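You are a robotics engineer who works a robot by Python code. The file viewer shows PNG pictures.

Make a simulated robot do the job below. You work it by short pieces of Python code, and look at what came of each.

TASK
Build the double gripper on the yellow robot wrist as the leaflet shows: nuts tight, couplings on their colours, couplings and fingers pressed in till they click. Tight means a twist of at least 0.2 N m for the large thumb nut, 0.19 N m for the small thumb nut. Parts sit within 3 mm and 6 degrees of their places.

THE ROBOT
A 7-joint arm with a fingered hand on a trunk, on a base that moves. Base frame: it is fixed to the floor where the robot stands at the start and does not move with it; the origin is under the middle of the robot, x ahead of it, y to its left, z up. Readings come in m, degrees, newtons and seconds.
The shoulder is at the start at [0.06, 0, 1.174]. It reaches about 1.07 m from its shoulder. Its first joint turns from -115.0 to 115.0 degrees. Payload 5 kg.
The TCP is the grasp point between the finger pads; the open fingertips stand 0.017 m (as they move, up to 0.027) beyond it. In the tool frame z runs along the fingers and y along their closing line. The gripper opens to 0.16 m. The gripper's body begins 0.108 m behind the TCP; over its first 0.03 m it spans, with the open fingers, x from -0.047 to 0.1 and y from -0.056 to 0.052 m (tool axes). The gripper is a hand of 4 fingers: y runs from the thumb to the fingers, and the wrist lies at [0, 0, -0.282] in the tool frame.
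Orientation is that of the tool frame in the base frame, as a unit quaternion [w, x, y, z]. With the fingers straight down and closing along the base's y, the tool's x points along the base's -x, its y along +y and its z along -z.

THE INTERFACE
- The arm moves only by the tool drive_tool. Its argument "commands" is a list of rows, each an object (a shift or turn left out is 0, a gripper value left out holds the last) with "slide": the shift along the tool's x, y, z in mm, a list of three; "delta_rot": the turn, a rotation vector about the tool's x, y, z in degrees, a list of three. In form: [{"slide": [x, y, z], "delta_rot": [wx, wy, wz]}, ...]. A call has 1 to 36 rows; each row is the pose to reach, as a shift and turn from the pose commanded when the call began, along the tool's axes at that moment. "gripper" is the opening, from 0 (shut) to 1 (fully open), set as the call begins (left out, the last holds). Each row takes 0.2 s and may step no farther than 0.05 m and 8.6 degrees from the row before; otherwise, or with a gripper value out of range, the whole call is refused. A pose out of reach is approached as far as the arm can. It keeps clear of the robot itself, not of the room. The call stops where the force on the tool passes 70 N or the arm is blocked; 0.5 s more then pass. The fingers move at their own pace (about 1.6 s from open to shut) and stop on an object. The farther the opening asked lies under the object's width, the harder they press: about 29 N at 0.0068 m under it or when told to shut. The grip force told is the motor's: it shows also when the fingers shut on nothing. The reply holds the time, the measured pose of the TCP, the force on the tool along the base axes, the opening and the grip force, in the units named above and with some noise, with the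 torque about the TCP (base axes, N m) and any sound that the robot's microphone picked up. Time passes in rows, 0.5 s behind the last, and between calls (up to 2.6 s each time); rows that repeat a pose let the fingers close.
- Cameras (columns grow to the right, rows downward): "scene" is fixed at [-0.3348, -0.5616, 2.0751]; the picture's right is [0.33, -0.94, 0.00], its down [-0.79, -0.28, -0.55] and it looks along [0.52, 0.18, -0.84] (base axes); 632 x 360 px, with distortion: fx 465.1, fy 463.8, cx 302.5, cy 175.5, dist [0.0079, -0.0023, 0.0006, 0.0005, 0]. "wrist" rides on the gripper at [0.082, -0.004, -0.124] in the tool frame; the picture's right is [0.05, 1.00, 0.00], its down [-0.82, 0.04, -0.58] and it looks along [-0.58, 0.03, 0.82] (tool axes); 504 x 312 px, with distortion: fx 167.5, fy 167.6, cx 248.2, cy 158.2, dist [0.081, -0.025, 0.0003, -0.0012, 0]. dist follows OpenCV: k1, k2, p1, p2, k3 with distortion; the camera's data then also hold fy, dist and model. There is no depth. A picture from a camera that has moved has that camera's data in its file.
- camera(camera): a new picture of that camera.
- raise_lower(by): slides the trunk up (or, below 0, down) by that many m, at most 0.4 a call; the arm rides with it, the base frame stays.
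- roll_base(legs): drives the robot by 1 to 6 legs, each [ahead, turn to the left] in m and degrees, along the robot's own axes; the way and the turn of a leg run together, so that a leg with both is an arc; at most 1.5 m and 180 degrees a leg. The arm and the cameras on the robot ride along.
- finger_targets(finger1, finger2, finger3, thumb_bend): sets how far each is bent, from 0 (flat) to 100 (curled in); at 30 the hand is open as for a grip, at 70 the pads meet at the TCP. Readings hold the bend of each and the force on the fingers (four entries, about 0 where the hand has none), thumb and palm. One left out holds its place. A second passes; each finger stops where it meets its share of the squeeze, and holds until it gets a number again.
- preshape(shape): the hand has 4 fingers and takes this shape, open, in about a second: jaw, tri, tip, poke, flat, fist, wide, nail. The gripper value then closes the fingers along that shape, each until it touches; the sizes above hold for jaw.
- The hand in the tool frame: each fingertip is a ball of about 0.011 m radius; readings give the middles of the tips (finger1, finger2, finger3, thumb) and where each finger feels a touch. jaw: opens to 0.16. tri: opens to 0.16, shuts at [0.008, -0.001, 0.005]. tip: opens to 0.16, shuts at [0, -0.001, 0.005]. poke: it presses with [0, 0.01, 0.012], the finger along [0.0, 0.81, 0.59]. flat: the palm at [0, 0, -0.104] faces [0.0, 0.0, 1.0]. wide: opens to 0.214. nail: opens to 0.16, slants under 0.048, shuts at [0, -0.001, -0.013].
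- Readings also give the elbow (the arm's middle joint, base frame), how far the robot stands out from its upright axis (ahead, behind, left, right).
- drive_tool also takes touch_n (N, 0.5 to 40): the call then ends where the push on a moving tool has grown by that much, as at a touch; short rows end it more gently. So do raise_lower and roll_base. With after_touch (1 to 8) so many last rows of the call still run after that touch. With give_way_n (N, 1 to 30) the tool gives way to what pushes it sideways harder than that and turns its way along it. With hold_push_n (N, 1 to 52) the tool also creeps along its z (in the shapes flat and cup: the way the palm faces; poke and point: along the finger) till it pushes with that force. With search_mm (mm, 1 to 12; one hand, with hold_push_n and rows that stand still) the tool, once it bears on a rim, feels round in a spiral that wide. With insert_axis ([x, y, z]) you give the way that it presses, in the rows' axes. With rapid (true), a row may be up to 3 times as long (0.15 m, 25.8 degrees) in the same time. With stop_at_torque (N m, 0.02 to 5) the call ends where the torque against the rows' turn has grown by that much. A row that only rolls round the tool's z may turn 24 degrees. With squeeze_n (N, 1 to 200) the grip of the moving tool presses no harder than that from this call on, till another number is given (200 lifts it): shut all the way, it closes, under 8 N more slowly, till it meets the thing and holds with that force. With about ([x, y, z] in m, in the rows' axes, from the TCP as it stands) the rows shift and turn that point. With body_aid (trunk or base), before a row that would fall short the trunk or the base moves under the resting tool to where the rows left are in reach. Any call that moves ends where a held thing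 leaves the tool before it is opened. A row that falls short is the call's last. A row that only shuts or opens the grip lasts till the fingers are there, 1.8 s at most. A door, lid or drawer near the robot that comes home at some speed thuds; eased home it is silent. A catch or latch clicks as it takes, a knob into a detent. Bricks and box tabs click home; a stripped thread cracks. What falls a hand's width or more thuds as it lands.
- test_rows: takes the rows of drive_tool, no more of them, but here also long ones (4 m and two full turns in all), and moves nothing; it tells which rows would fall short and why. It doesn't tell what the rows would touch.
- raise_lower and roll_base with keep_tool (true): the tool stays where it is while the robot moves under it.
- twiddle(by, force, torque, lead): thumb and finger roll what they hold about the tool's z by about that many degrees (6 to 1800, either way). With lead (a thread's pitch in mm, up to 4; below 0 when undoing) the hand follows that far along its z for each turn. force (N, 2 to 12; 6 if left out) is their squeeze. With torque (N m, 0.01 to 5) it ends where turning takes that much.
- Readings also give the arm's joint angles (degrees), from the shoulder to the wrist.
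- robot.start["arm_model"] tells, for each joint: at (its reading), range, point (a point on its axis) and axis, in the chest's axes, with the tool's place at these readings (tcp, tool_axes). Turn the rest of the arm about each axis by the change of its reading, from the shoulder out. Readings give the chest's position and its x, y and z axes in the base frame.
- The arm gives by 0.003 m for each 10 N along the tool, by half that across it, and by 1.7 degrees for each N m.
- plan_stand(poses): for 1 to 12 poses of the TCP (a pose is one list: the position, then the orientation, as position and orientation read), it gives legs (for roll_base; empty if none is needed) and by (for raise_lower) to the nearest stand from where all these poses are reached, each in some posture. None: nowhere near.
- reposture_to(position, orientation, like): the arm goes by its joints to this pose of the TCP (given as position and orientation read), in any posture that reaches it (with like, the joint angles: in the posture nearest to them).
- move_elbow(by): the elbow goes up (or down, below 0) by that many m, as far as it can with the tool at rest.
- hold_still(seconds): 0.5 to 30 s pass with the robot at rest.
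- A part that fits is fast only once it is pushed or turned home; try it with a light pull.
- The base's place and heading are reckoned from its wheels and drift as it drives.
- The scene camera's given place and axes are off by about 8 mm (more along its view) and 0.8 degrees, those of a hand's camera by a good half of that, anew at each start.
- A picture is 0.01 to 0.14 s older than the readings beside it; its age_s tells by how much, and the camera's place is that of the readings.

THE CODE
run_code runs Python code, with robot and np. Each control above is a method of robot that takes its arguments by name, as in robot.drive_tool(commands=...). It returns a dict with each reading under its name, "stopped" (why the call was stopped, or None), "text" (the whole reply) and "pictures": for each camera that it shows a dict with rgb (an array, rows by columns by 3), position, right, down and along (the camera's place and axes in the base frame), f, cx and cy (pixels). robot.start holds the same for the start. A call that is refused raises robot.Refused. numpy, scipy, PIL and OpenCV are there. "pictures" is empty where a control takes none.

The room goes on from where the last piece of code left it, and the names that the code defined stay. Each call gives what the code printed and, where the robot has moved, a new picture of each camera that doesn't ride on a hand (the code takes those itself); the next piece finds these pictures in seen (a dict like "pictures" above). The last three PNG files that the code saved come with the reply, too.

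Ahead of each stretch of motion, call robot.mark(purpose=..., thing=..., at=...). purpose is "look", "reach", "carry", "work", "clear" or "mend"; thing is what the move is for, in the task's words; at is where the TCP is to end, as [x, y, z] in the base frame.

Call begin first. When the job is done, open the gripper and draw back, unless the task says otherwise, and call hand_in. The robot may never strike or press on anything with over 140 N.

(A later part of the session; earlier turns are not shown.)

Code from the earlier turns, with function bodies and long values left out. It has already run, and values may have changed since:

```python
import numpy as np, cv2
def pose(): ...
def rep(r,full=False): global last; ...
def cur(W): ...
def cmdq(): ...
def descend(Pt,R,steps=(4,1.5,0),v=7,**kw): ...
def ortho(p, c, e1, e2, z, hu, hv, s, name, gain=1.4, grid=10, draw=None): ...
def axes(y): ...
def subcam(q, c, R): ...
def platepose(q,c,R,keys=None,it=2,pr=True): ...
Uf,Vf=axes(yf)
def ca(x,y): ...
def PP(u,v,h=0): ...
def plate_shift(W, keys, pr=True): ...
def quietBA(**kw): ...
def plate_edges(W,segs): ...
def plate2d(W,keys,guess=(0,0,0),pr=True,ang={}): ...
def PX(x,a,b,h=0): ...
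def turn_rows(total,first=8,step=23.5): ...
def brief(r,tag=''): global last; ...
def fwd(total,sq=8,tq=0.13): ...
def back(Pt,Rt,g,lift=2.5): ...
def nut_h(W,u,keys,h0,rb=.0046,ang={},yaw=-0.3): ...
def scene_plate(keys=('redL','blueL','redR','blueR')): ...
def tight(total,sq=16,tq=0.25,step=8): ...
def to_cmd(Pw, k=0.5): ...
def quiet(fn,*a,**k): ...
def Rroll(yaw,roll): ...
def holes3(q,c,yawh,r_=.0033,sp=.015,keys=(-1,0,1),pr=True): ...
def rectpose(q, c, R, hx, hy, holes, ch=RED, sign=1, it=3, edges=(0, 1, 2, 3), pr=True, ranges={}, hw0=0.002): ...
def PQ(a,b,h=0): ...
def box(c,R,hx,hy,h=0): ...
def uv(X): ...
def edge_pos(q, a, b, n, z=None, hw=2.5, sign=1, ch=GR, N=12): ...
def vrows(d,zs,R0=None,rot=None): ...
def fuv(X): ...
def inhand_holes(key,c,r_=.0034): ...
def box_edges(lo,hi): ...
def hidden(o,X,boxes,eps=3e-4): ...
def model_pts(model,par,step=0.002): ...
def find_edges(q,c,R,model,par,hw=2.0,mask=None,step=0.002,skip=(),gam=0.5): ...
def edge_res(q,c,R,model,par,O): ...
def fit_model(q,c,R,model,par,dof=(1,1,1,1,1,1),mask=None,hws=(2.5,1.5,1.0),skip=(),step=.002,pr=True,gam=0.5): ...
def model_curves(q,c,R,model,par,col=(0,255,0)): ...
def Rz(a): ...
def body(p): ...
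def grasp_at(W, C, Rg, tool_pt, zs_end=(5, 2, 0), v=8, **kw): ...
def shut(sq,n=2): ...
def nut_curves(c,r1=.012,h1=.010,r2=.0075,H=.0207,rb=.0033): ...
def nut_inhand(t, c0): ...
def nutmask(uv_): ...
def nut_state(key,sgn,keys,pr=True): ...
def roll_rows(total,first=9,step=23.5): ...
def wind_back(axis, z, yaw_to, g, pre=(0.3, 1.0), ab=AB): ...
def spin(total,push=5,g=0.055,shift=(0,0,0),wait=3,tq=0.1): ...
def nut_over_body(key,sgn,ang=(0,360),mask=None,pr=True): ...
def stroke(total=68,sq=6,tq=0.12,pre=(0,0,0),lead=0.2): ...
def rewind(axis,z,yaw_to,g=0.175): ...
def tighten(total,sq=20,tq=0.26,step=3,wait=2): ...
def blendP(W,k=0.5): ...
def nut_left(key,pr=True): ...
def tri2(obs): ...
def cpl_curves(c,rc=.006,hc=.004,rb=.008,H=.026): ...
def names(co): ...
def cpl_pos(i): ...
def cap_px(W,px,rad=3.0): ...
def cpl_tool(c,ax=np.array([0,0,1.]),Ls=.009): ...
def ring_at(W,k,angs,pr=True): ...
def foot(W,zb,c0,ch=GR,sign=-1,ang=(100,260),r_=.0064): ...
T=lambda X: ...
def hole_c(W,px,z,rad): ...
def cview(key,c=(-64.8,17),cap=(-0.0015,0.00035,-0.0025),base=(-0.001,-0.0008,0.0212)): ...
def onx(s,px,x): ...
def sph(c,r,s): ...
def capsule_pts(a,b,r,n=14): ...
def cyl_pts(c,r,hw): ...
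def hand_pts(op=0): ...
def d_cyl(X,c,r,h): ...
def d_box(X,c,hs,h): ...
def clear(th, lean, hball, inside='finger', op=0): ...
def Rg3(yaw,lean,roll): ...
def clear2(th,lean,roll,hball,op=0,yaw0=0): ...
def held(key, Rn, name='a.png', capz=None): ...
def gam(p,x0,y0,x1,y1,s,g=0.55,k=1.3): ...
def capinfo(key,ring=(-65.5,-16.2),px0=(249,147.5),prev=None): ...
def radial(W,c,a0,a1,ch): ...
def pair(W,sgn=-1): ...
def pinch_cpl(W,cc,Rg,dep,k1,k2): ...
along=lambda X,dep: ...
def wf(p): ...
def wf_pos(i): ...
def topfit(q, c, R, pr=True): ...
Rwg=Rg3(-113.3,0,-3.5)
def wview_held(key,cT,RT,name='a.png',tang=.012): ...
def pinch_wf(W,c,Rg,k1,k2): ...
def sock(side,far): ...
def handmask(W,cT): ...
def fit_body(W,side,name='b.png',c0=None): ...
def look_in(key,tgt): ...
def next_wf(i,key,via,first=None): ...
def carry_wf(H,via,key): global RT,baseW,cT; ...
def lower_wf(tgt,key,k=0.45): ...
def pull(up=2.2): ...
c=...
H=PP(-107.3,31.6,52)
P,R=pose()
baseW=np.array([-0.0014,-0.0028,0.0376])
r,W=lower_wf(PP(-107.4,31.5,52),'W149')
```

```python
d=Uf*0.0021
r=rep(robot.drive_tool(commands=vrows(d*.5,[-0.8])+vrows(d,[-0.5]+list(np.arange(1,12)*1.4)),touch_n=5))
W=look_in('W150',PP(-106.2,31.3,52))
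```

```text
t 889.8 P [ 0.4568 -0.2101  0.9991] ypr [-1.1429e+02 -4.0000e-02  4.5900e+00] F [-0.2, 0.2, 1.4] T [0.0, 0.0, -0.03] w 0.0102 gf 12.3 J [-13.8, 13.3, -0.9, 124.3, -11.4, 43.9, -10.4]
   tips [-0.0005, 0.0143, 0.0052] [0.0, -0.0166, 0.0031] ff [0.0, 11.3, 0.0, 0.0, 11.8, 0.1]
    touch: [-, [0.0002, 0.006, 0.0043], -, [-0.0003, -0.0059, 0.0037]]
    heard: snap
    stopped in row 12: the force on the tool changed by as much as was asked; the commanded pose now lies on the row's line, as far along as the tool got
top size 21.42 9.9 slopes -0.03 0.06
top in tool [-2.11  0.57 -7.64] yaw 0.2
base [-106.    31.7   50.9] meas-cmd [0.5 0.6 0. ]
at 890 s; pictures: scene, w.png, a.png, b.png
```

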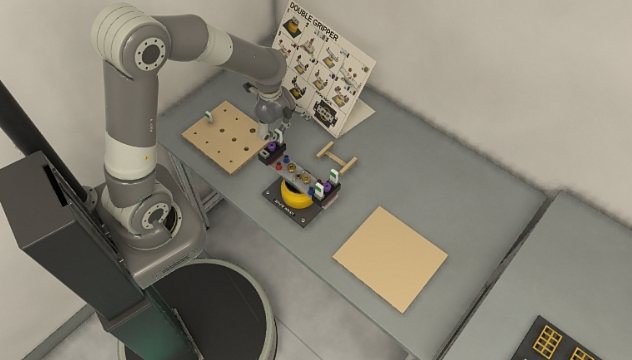

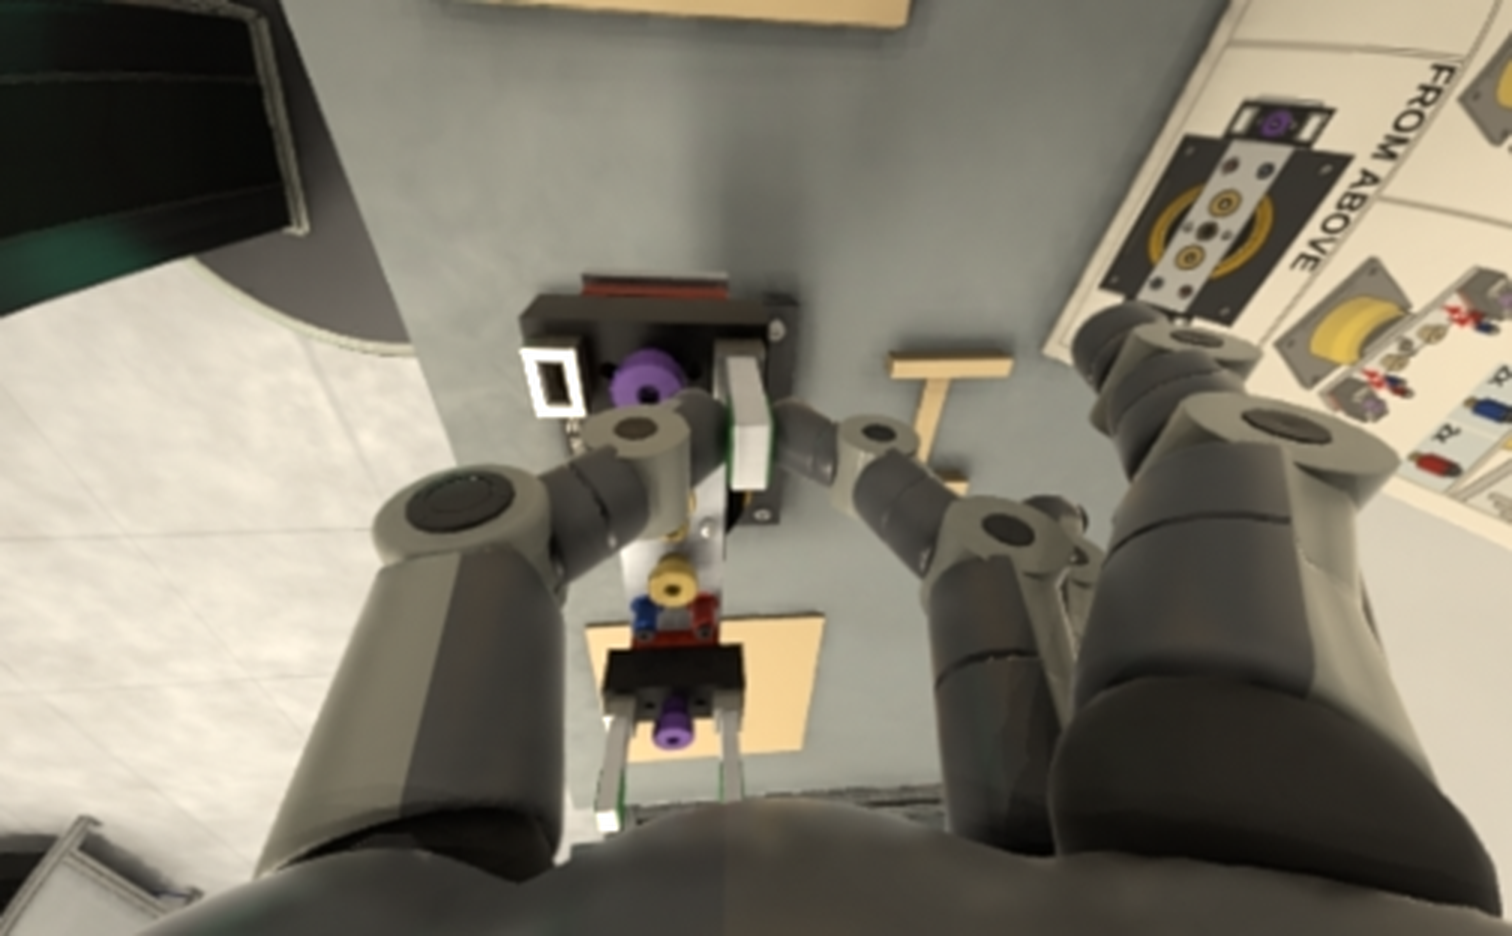

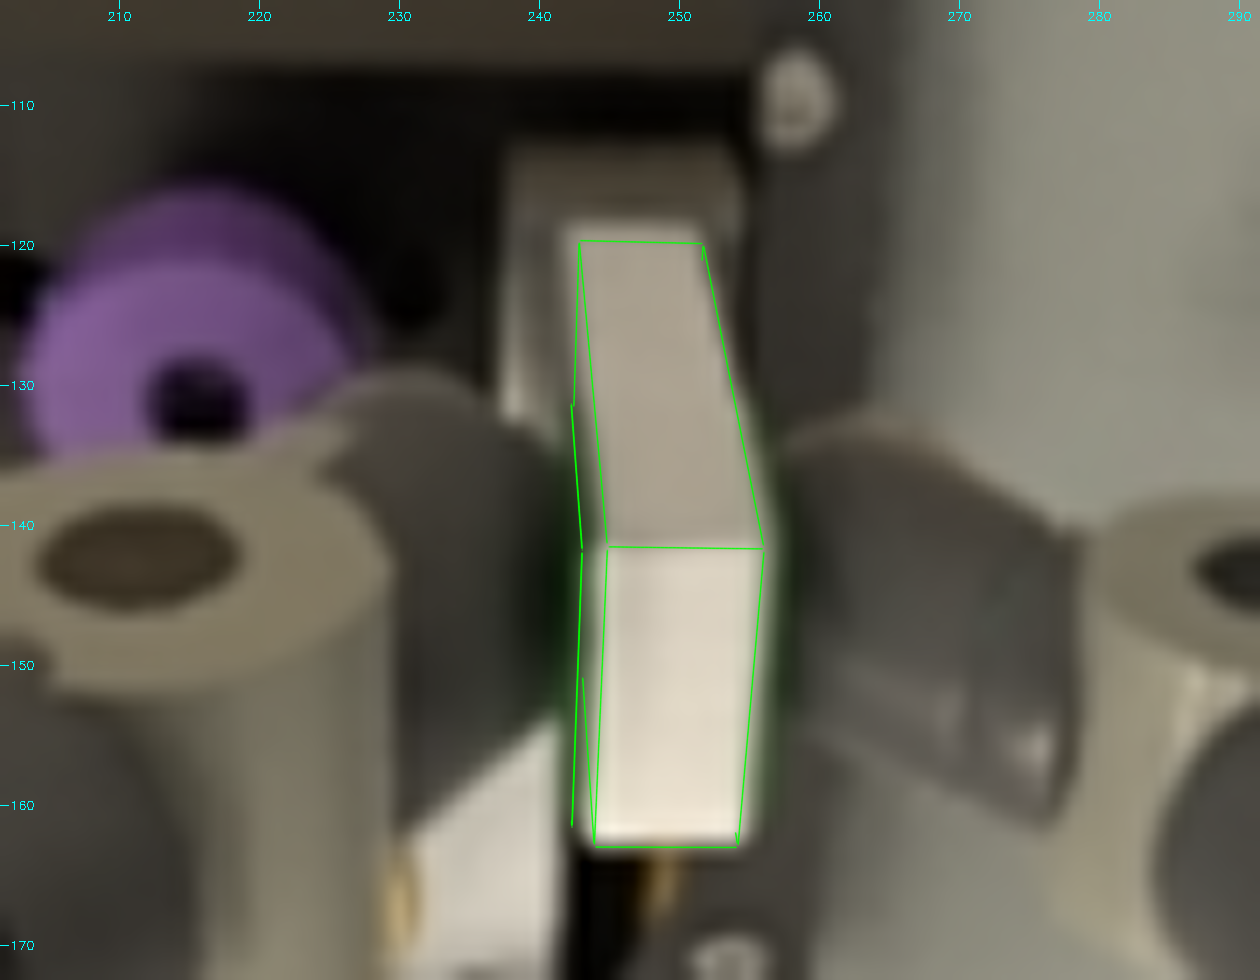

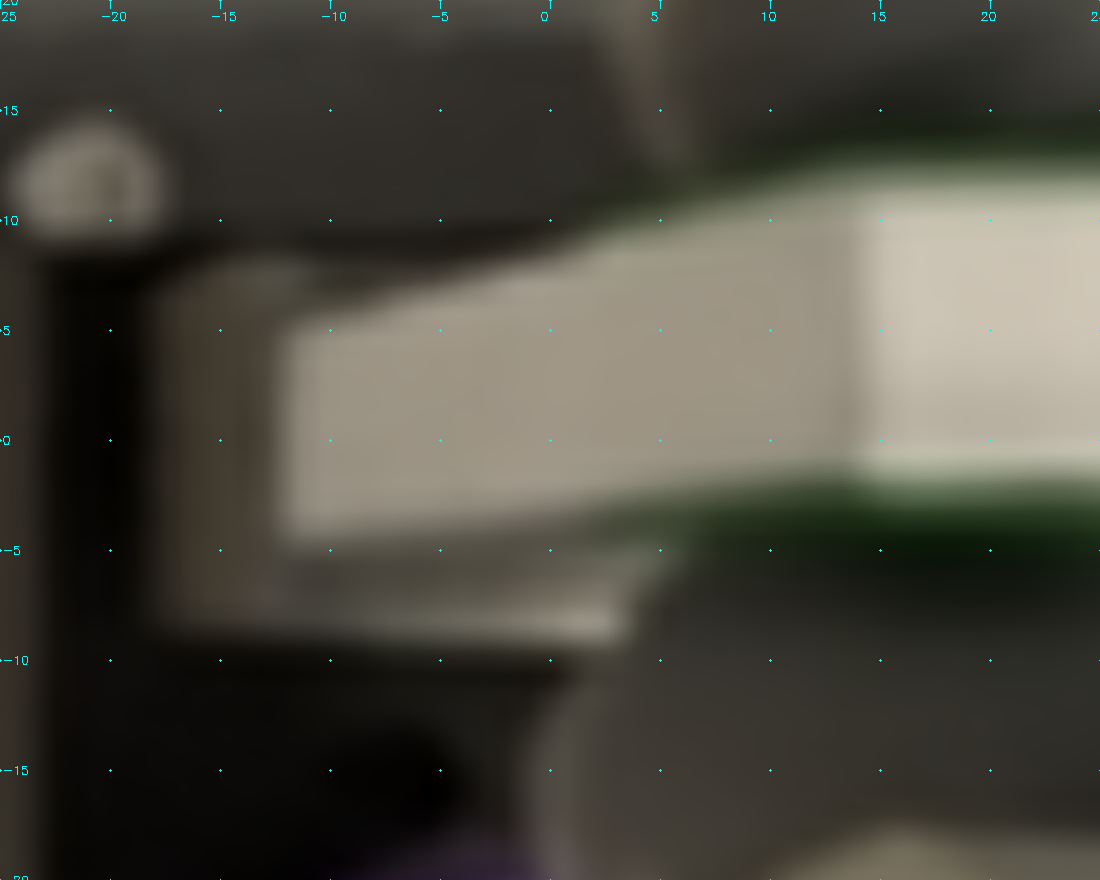

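```python
if pull():
    W,c,Rf=next_wf(3,'W151',[PP(-200,26,100)])
```

```text
t 890.7 P [ 0.4572 -0.2108  0.9998] ypr [-1.1433e+02 -5.0000e-02  4.4800e+00] F [-0.2, -0.8, -5.1] T [0.01, 0.01, -0.02] w 0.01 gf 12.0 J [-13.8, 13.3, -0.9, 124.2, -11.4, 44.1, -10.4]
   tips [-0.0005, 0.0143, 0.0052] [0.0, -0.0166, 0.0031] ff [0.0, 10.1, 0.1, 0.1, 10.2, 0.0]
    mean force: [-0.06, -0.4, -4.48]
    touch: [-, [0.0001, 0.0057, 0.0045], -, [-0.0004, -0.0055, 0.0039]]
 t 891.8 [ 0.4575 -0.2108  1.0002] yaw -114.33 F [0.6, 0.0, 1.0] T [0.0, 0.01, -0.01] w 0.0265 ff 0.1 0.1 J -13.8 -0.9 -10.4  []
t 895.0 P [0.5678 0.095  0.8788] ypr [-113.47   -0.19    3.19] F [0.7, 0.2, 0.7] T [0.0, -0.01, 0.01] w 0.0279 gf 0.1 J [-47.4, 37.4, 4.9, 107.8, -19.1, 38.2, 36.4]
   tips [-0.0001, 0.0246, 0.0058] [0.0001, -0.0256, 0.0037] ff [0.0, 0.0, 0.0, 0.0, 0.0, 0.1]
    err to target (mm) [ 0.8  1.2 -0.3]
top size 20.88 9.46 slopes -0.23 0.19
[-429.4   12.1  861. ] yaw -0.2
at 895 s; pictures: scene, w.png, a.png
```

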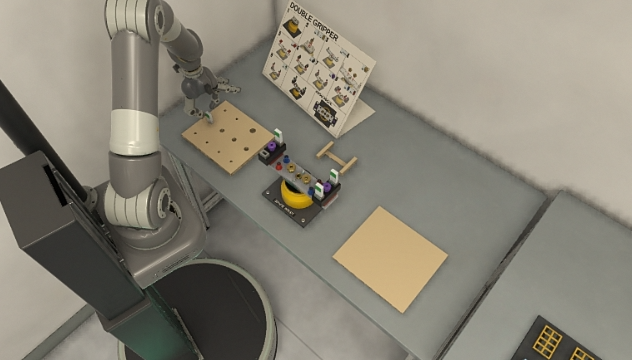

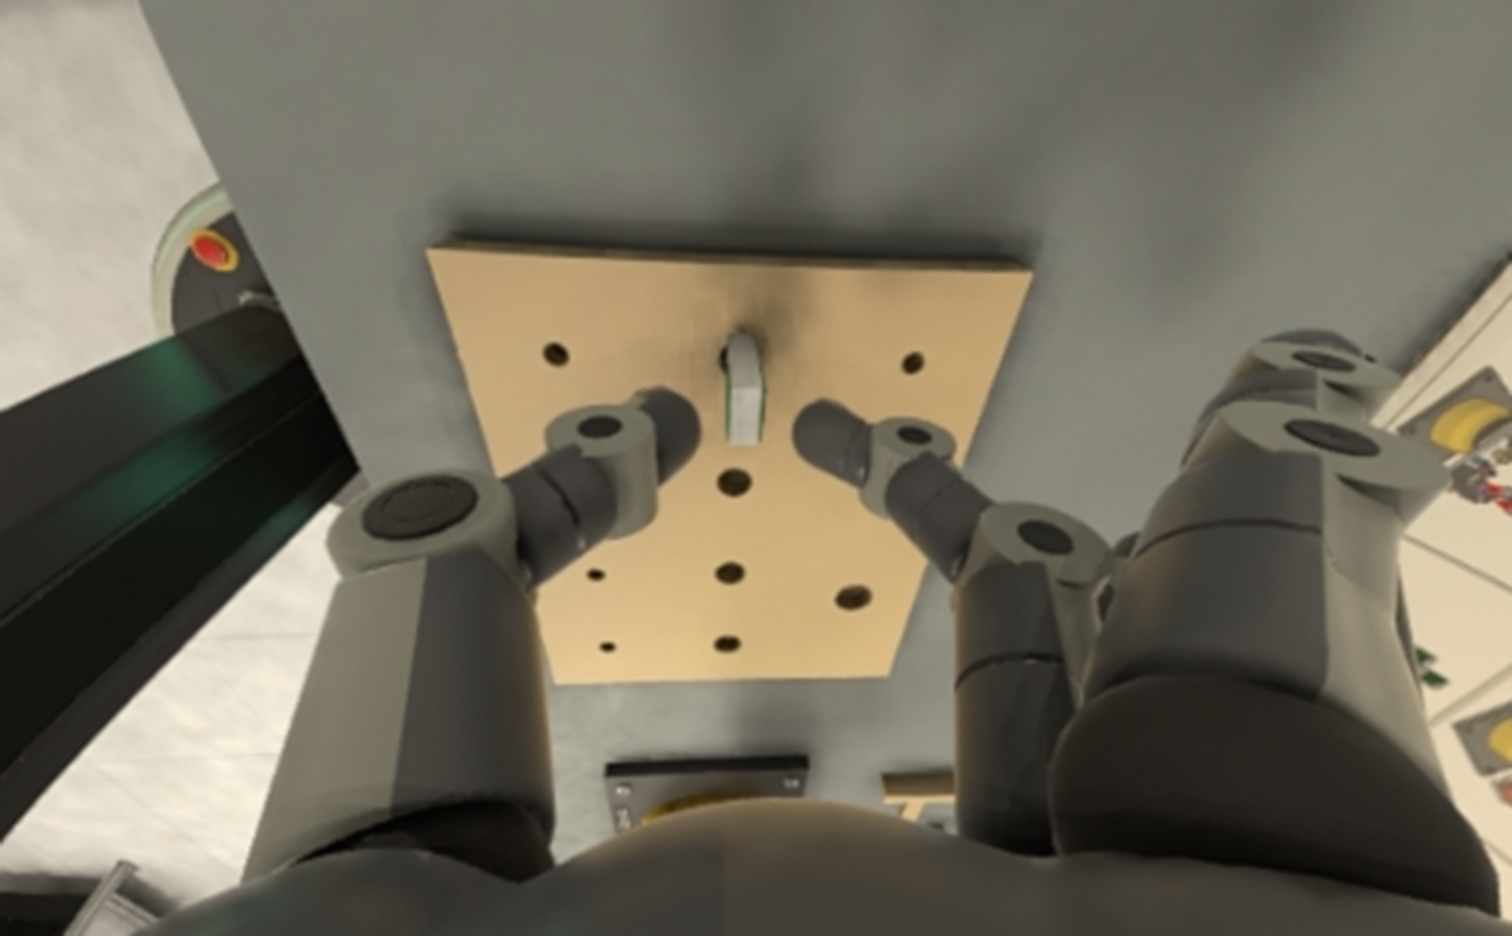

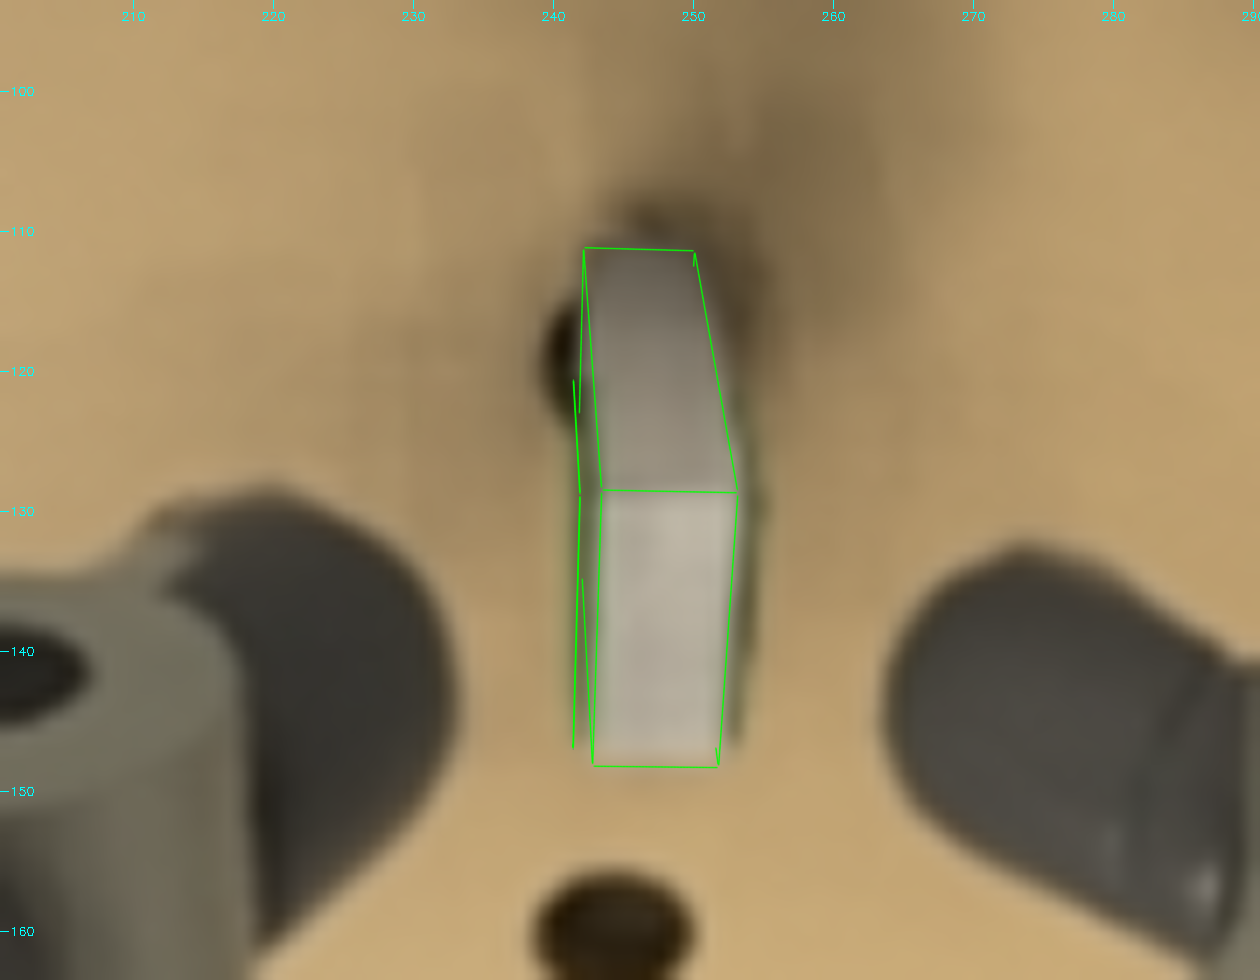

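```python
W,cT,RT=pinch_wf(W,c,Rwg,'W152','W153')
assert 0.006<last['grip_width']<0.011 and last['finger forces'][1]>5
H=PP(-107.1,-29.9,51)
W=carry_wf(H,[PP(-175,-26,128)],'W154')
S_,Rb=fit_body(W,-1,c0=PP(-106.7,0.8,39))
P,R=pose(); print('base',uv(P+R@baseW).round(2),'meas-cmd',((P-cmdq()[0])*1e3).round(1))
```

```text
shift [ 0.2 -2.   0. ] down 26.1 rot [-0.3 -0.2 -0.2]
t 896.9 P [0.568  0.0911 0.8527] ypr [-113.43   -0.13    3.95] F [-0.4, -0.1, 0.3] T [0.02, 0.02, 0.01] w 0.0244 gf 0.0 J [-47.9, 40.1, 3.9, 108.2, -19.0, 33.8, 38.4]
   tips [0.0003, 0.0221, 0.0063] [0.0001, -0.0249, 0.0043] ff [0.1, 0.0, 0.2, 0.0, 0.0, 0.0]
top size 21.48 9.65 slopes -0.17 0.19
error in tool [ 2.  -1.8 -0.5]
t 897.9 P [0.5681 0.0936 0.8533] ypr [-1.1339e+02 -4.0000e-02  3.9800e+00] F [-0.3, -1.4, -0.5] T [-0.01, 0.01, 0.02] w 0.005 gf 12.2 J [-48.2, 39.9, 3.9, 108.2, -19.0, 33.9, 38.5]
   tips [-0.0003, 0.0135, 0.007] [0.0001, -0.0167, 0.0045] ff [0.0, 3.0, 0.1, 0.0, 3.0, 0.0]
    mean force: [-0.42, -0.12, 0.39]
    touch: [-, [-0.0005, 0.0052, 0.0057], -, [-0.0001, -0.0073, 0.0061]]
top size 21.58 9.56 slopes -0.43 0.42
top in tool [-0.98  0.44 -7.65] yaw -0.3
Traceback (most recent call last):
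  File "code221", line 2, in <module>
    assert 0.006<last['grip_width']<0.011 and last['finger forces'][1]>5
           ^^^^^^^^^^^^^^^^^^^^^^^^^^^^^^^^^^^^^^^^^^^^^^^^^^^^^^^^^^^^^
AssertionError
at 898 s; pictures: scene, w.png, a.png
```

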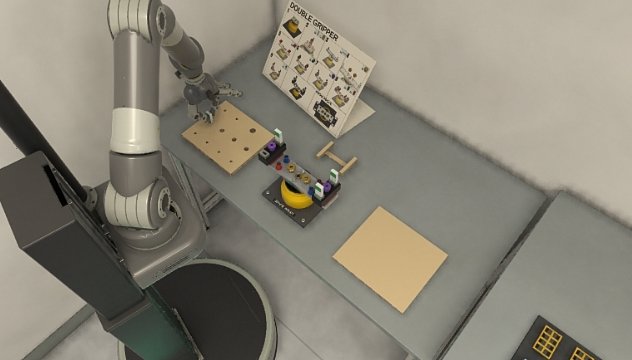

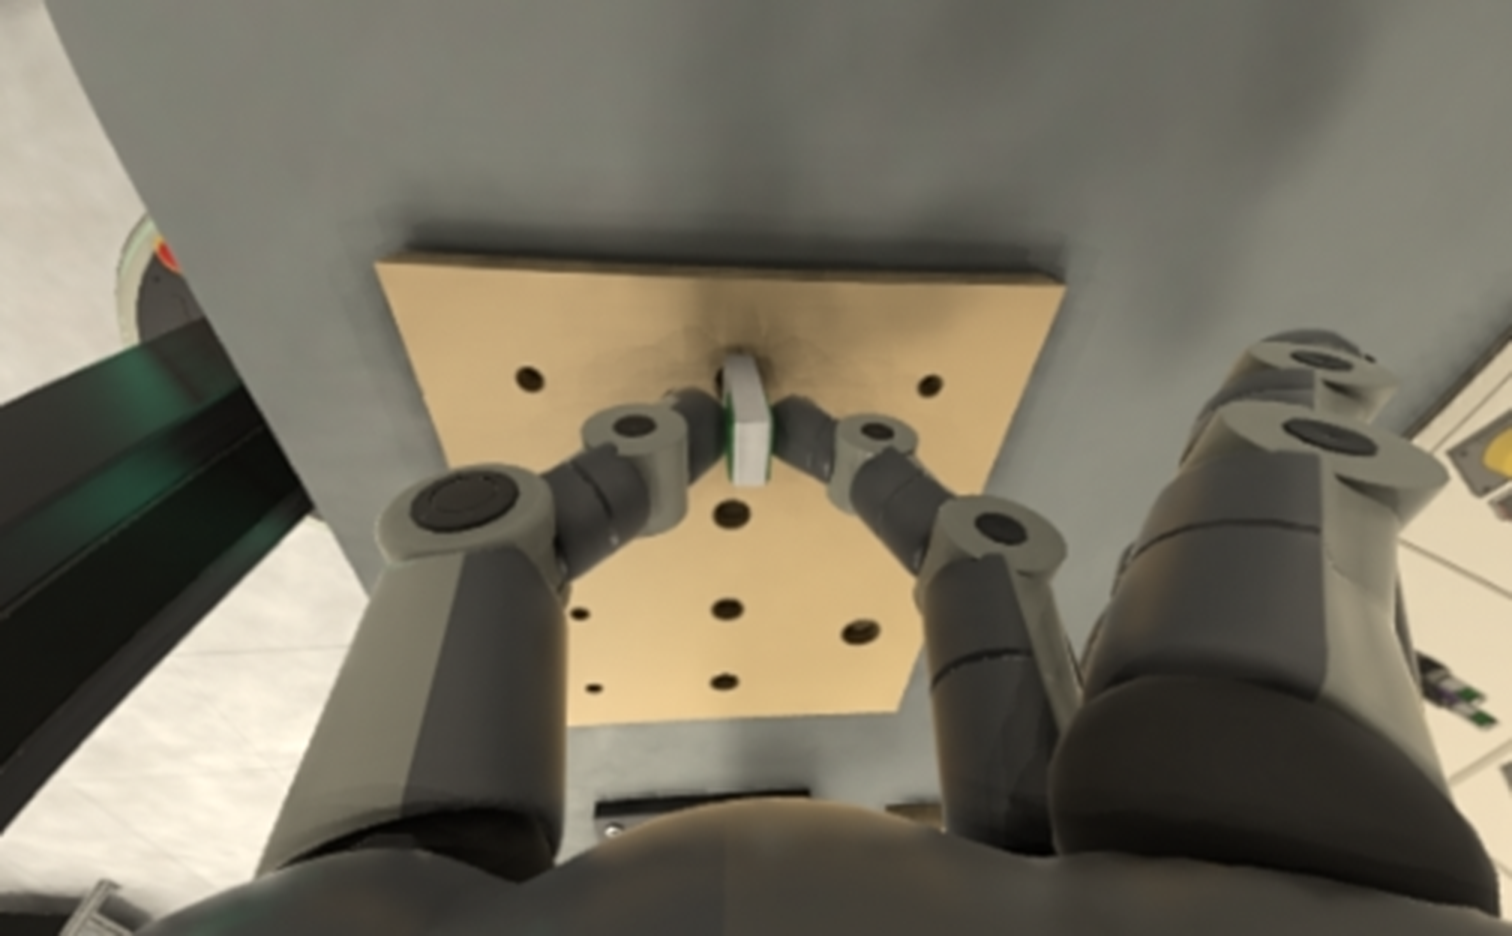

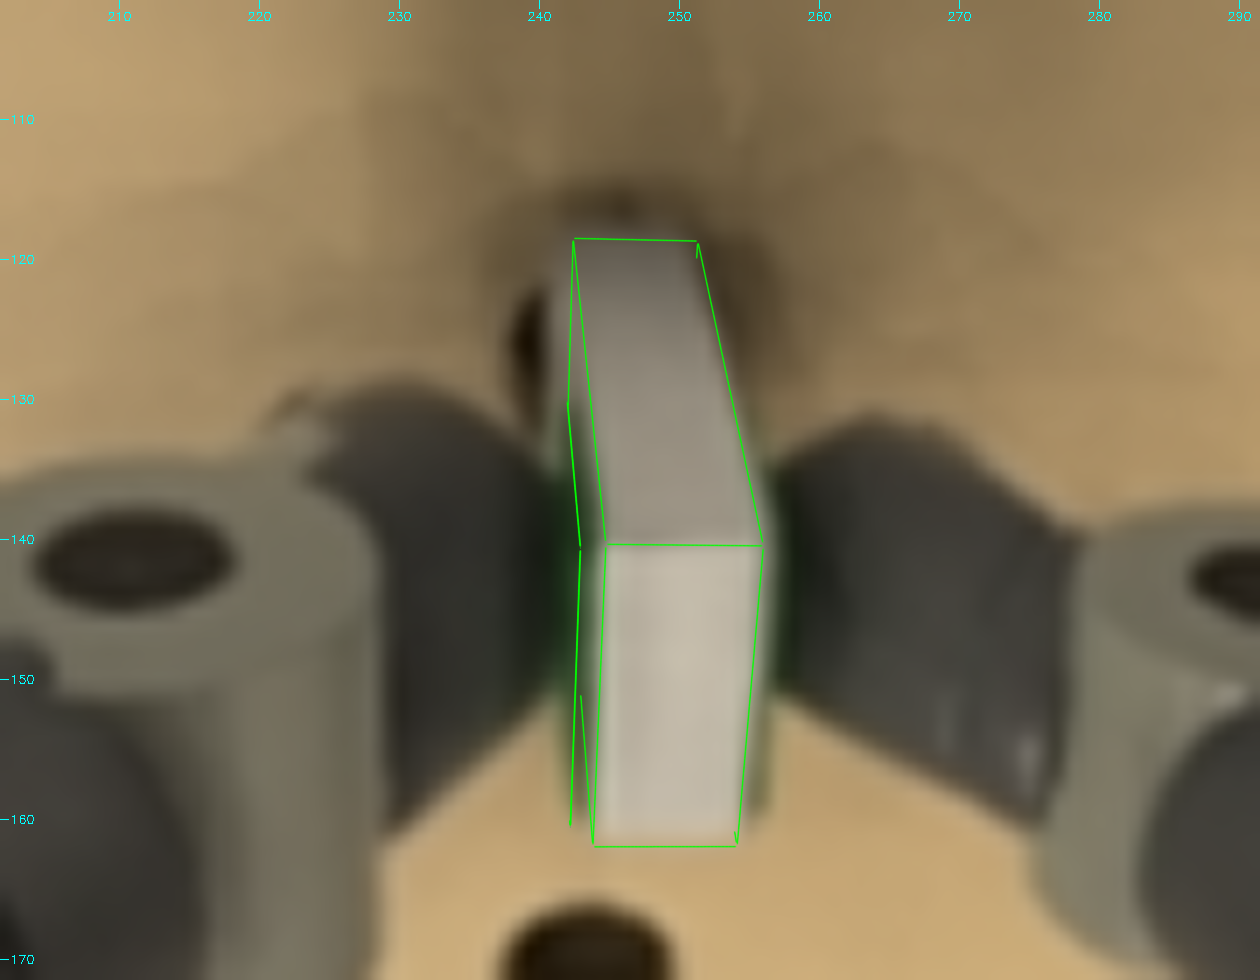

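```python
r=shut(12,1)
assert last['finger forces'][1]>6
H=PP(-107.1,-29.9,51)
W=carry_wf(H,[PP(-175,-26,128)],'W154')
S_,Rb=fit_body(W,-1,c0=PP(-106.7,0.8,39))
P,R=pose(); print('base',uv(P+R@baseW).round(2),'meas-cmd',((P-cmdq()[0])*1e3).round(1))
```

```text
t 898.6 P [0.5684 0.0931 0.8525] ypr [-113.39   -0.12    3.9 ] F [0.1, 0.1, -0.6] T [0.01, -0.02, -0.03] w 0.007 gf 12.0 J [-48.2, 40.0, 3.9, 108.2, -19.0, 33.9, 38.6]
   tips [0.0002, 0.0135, 0.0064] [-0.0006, -0.0169, 0.0043] ff [0.1, 11.1, 0.0, 0.0, 11.0, 0.1]
    mean force: [-0.2, 0.08, -0.21]
    touch: [-, [-0.0001, 0.0051, 0.0058], -, [0.0004, -0.0064, 0.0054]]
base in tool [-1.  -2.6 36.7]
t 902.7 P [ 0.4013 -0.1857  1.0251] ypr [-114.34   -0.14    3.65] F [0.4, 0.1, 0.5] T [-0.02, -0.01, -0.02] w 0.007 gf 12.4 J [-17.4, 3.4, -4.3, 132.4, -12.3, 47.3, -11.2]
   tips [0.0002, 0.0135, 0.0064] [0.0005, -0.0169, 0.0039] ff [0.1, 10.9, 0.0, 0.1, 10.6, 0.1]
    touch: [-, [-0.0001, 0.0053, 0.0065], -, [0.0001, -0.0071, 0.0049]]
    err to target (mm) [ 0.2 -0.4  0.9]
top size 21.5 10.0 slopes -0.61 0.52
top in tool [-1.85 -0.14 -7.69] yaw -0.5
   model [ 428.4 -197.3  953.6] turn [ 0.48  0.5  -0.33] n 221 med 0.1
sockets far [-107.36   31.02   55.26] near [-108.31  -30.43   54.75] yaw -0.88
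base [-106.76  -29.43   77.87] meas-cmd [ 0.6 -0.7  0.9]
at 903 s; pictures: scene, w.png, a.png, b.png
```

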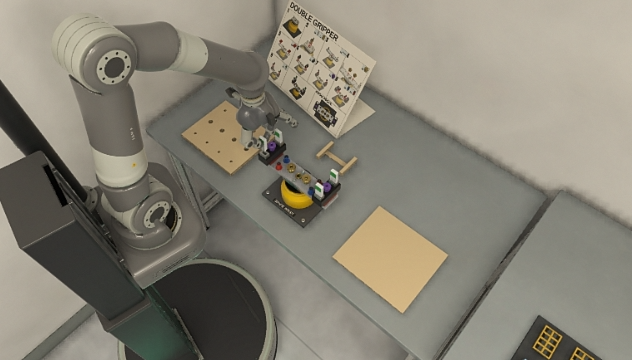

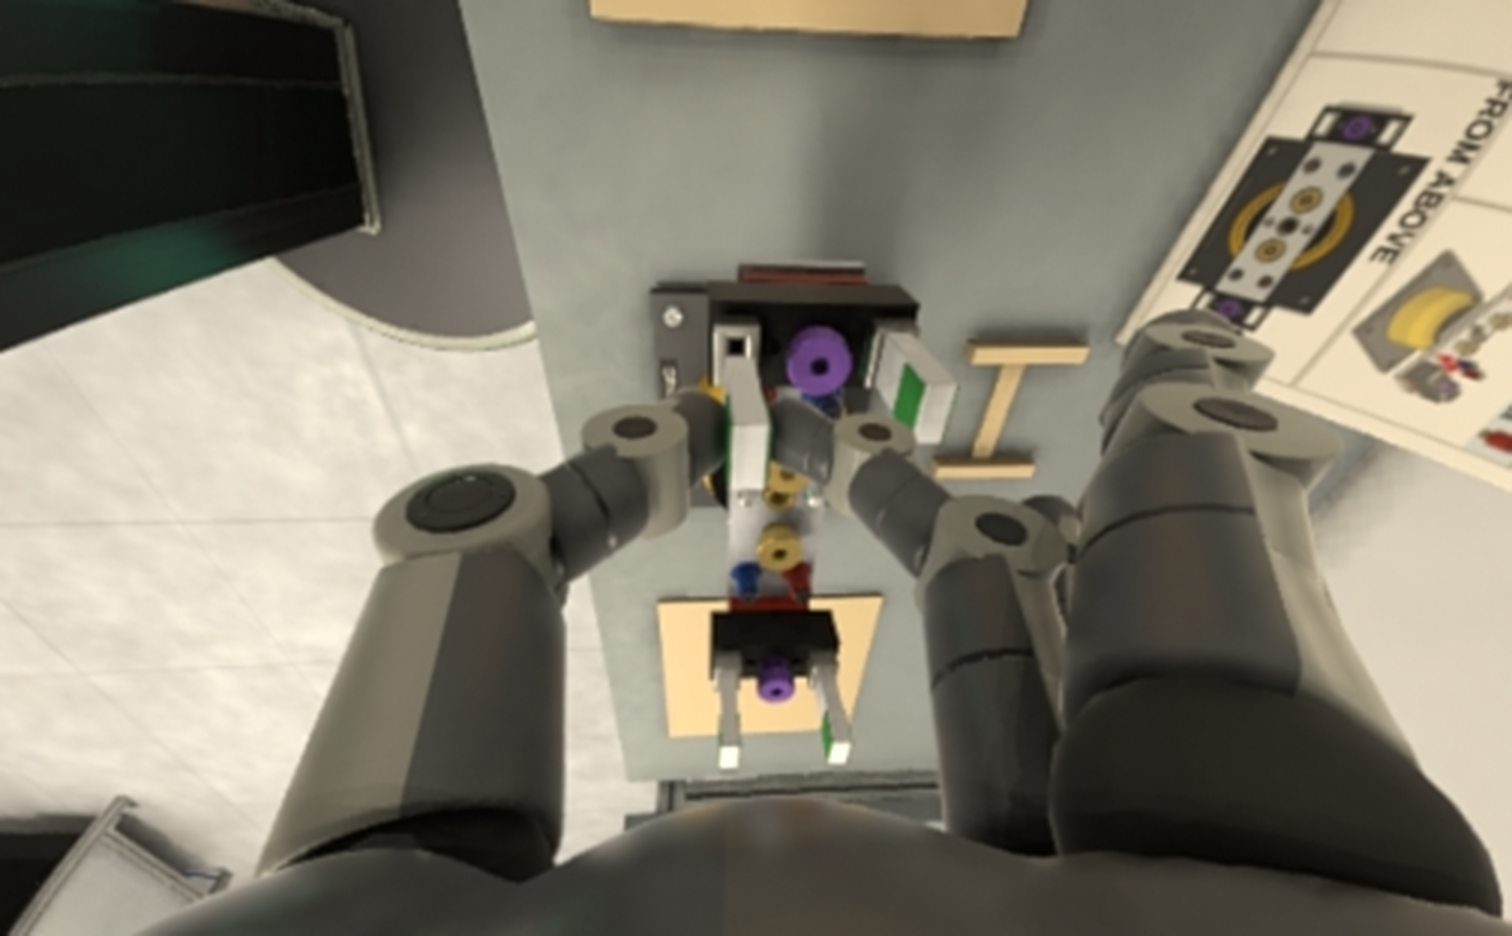

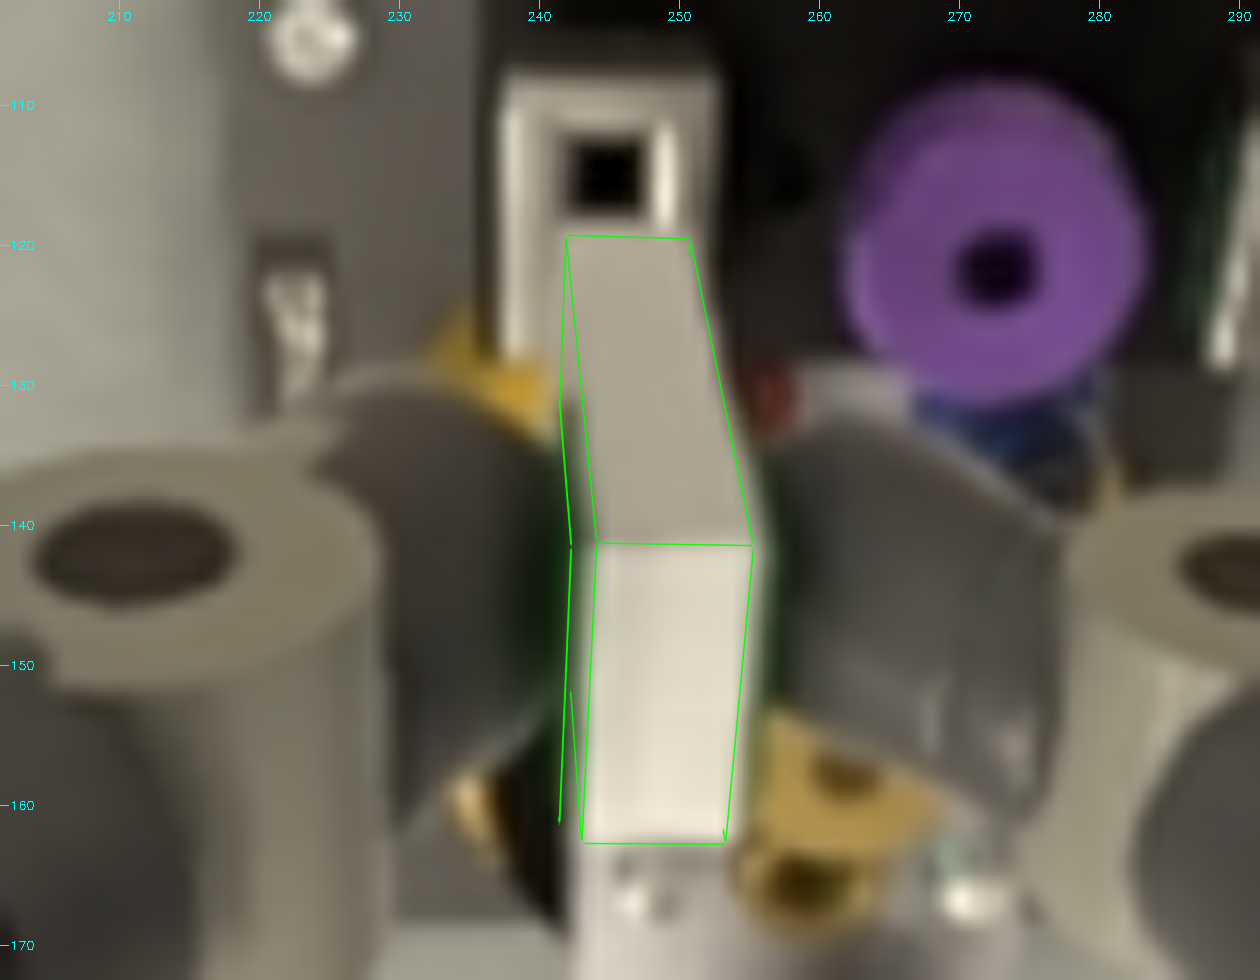

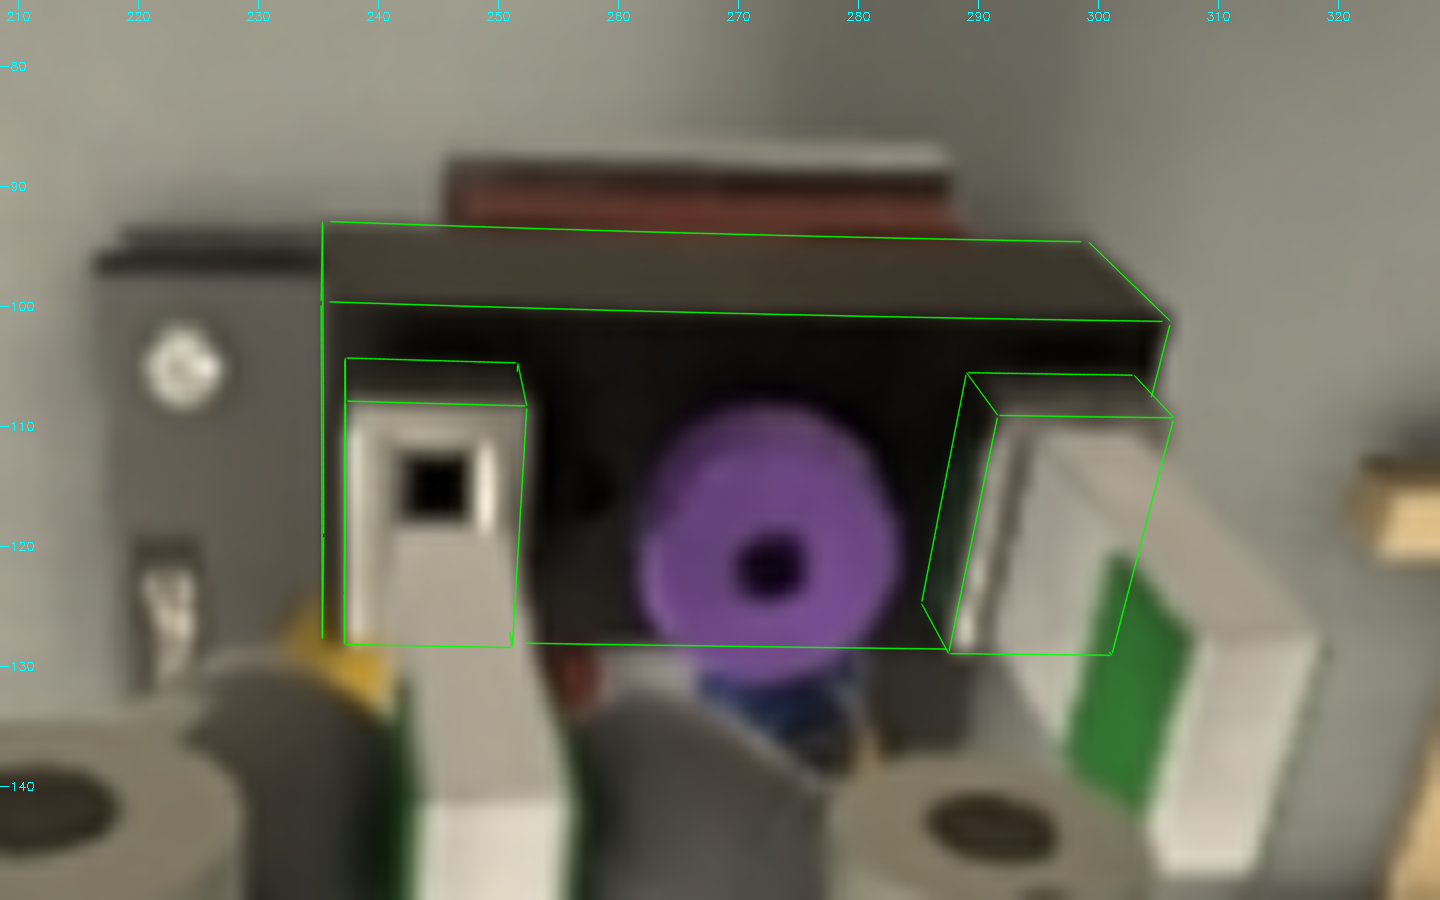

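```python
baseW=np.array([-0.0013,-0.0033,0.0374]); P,R=pose(); b=uv(P+R@baseW); print(b)
r,W=lower_wf(PP(b[0]+0.1,-30.2,51.8),'W155')
```

```text
[-106.42152989  -30.04984558   77.09905839]
trim [0.3  0.21] rot [-0.4 -0.3  0. ] base over socket 25.3
t 906.6 P [ 0.4008 -0.1854  0.9989] ypr [-114.22   -0.18    3.72] F [-0.5, 0.5, 1.4] T [0.01, 0.0, -0.03] w 0.0074 gf 12.1 J [-17.3, 6.4, -4.2, 133.7, -10.6, 42.1, -9.9]
   tips [0.0002, 0.0135, 0.0064] [0.0005, -0.0169, 0.0039] ff [0.0, 11.9, 0.0, 0.0, 12.6, 0.1]
    touch: [-, [-0.0005, 0.0052, 0.0065], -, [-0.0005, -0.005, 0.0039]]
    heard: snap
    stopped in row 17: the force on the tool changed by as much as was asked; the commanded pose now lies on the row's line, as far along as the tool got
top size 21.33 9.91 slopes -0.22 0.22
top in tool [-2.08 -0.28 -7.7 ] yaw 0.0
base [-106.5  -30.5   50.9] meas-cmd [ 0.4 -0.4  0.2]
at 907 s; pictures: scene, w.png, a.png, b.png
```

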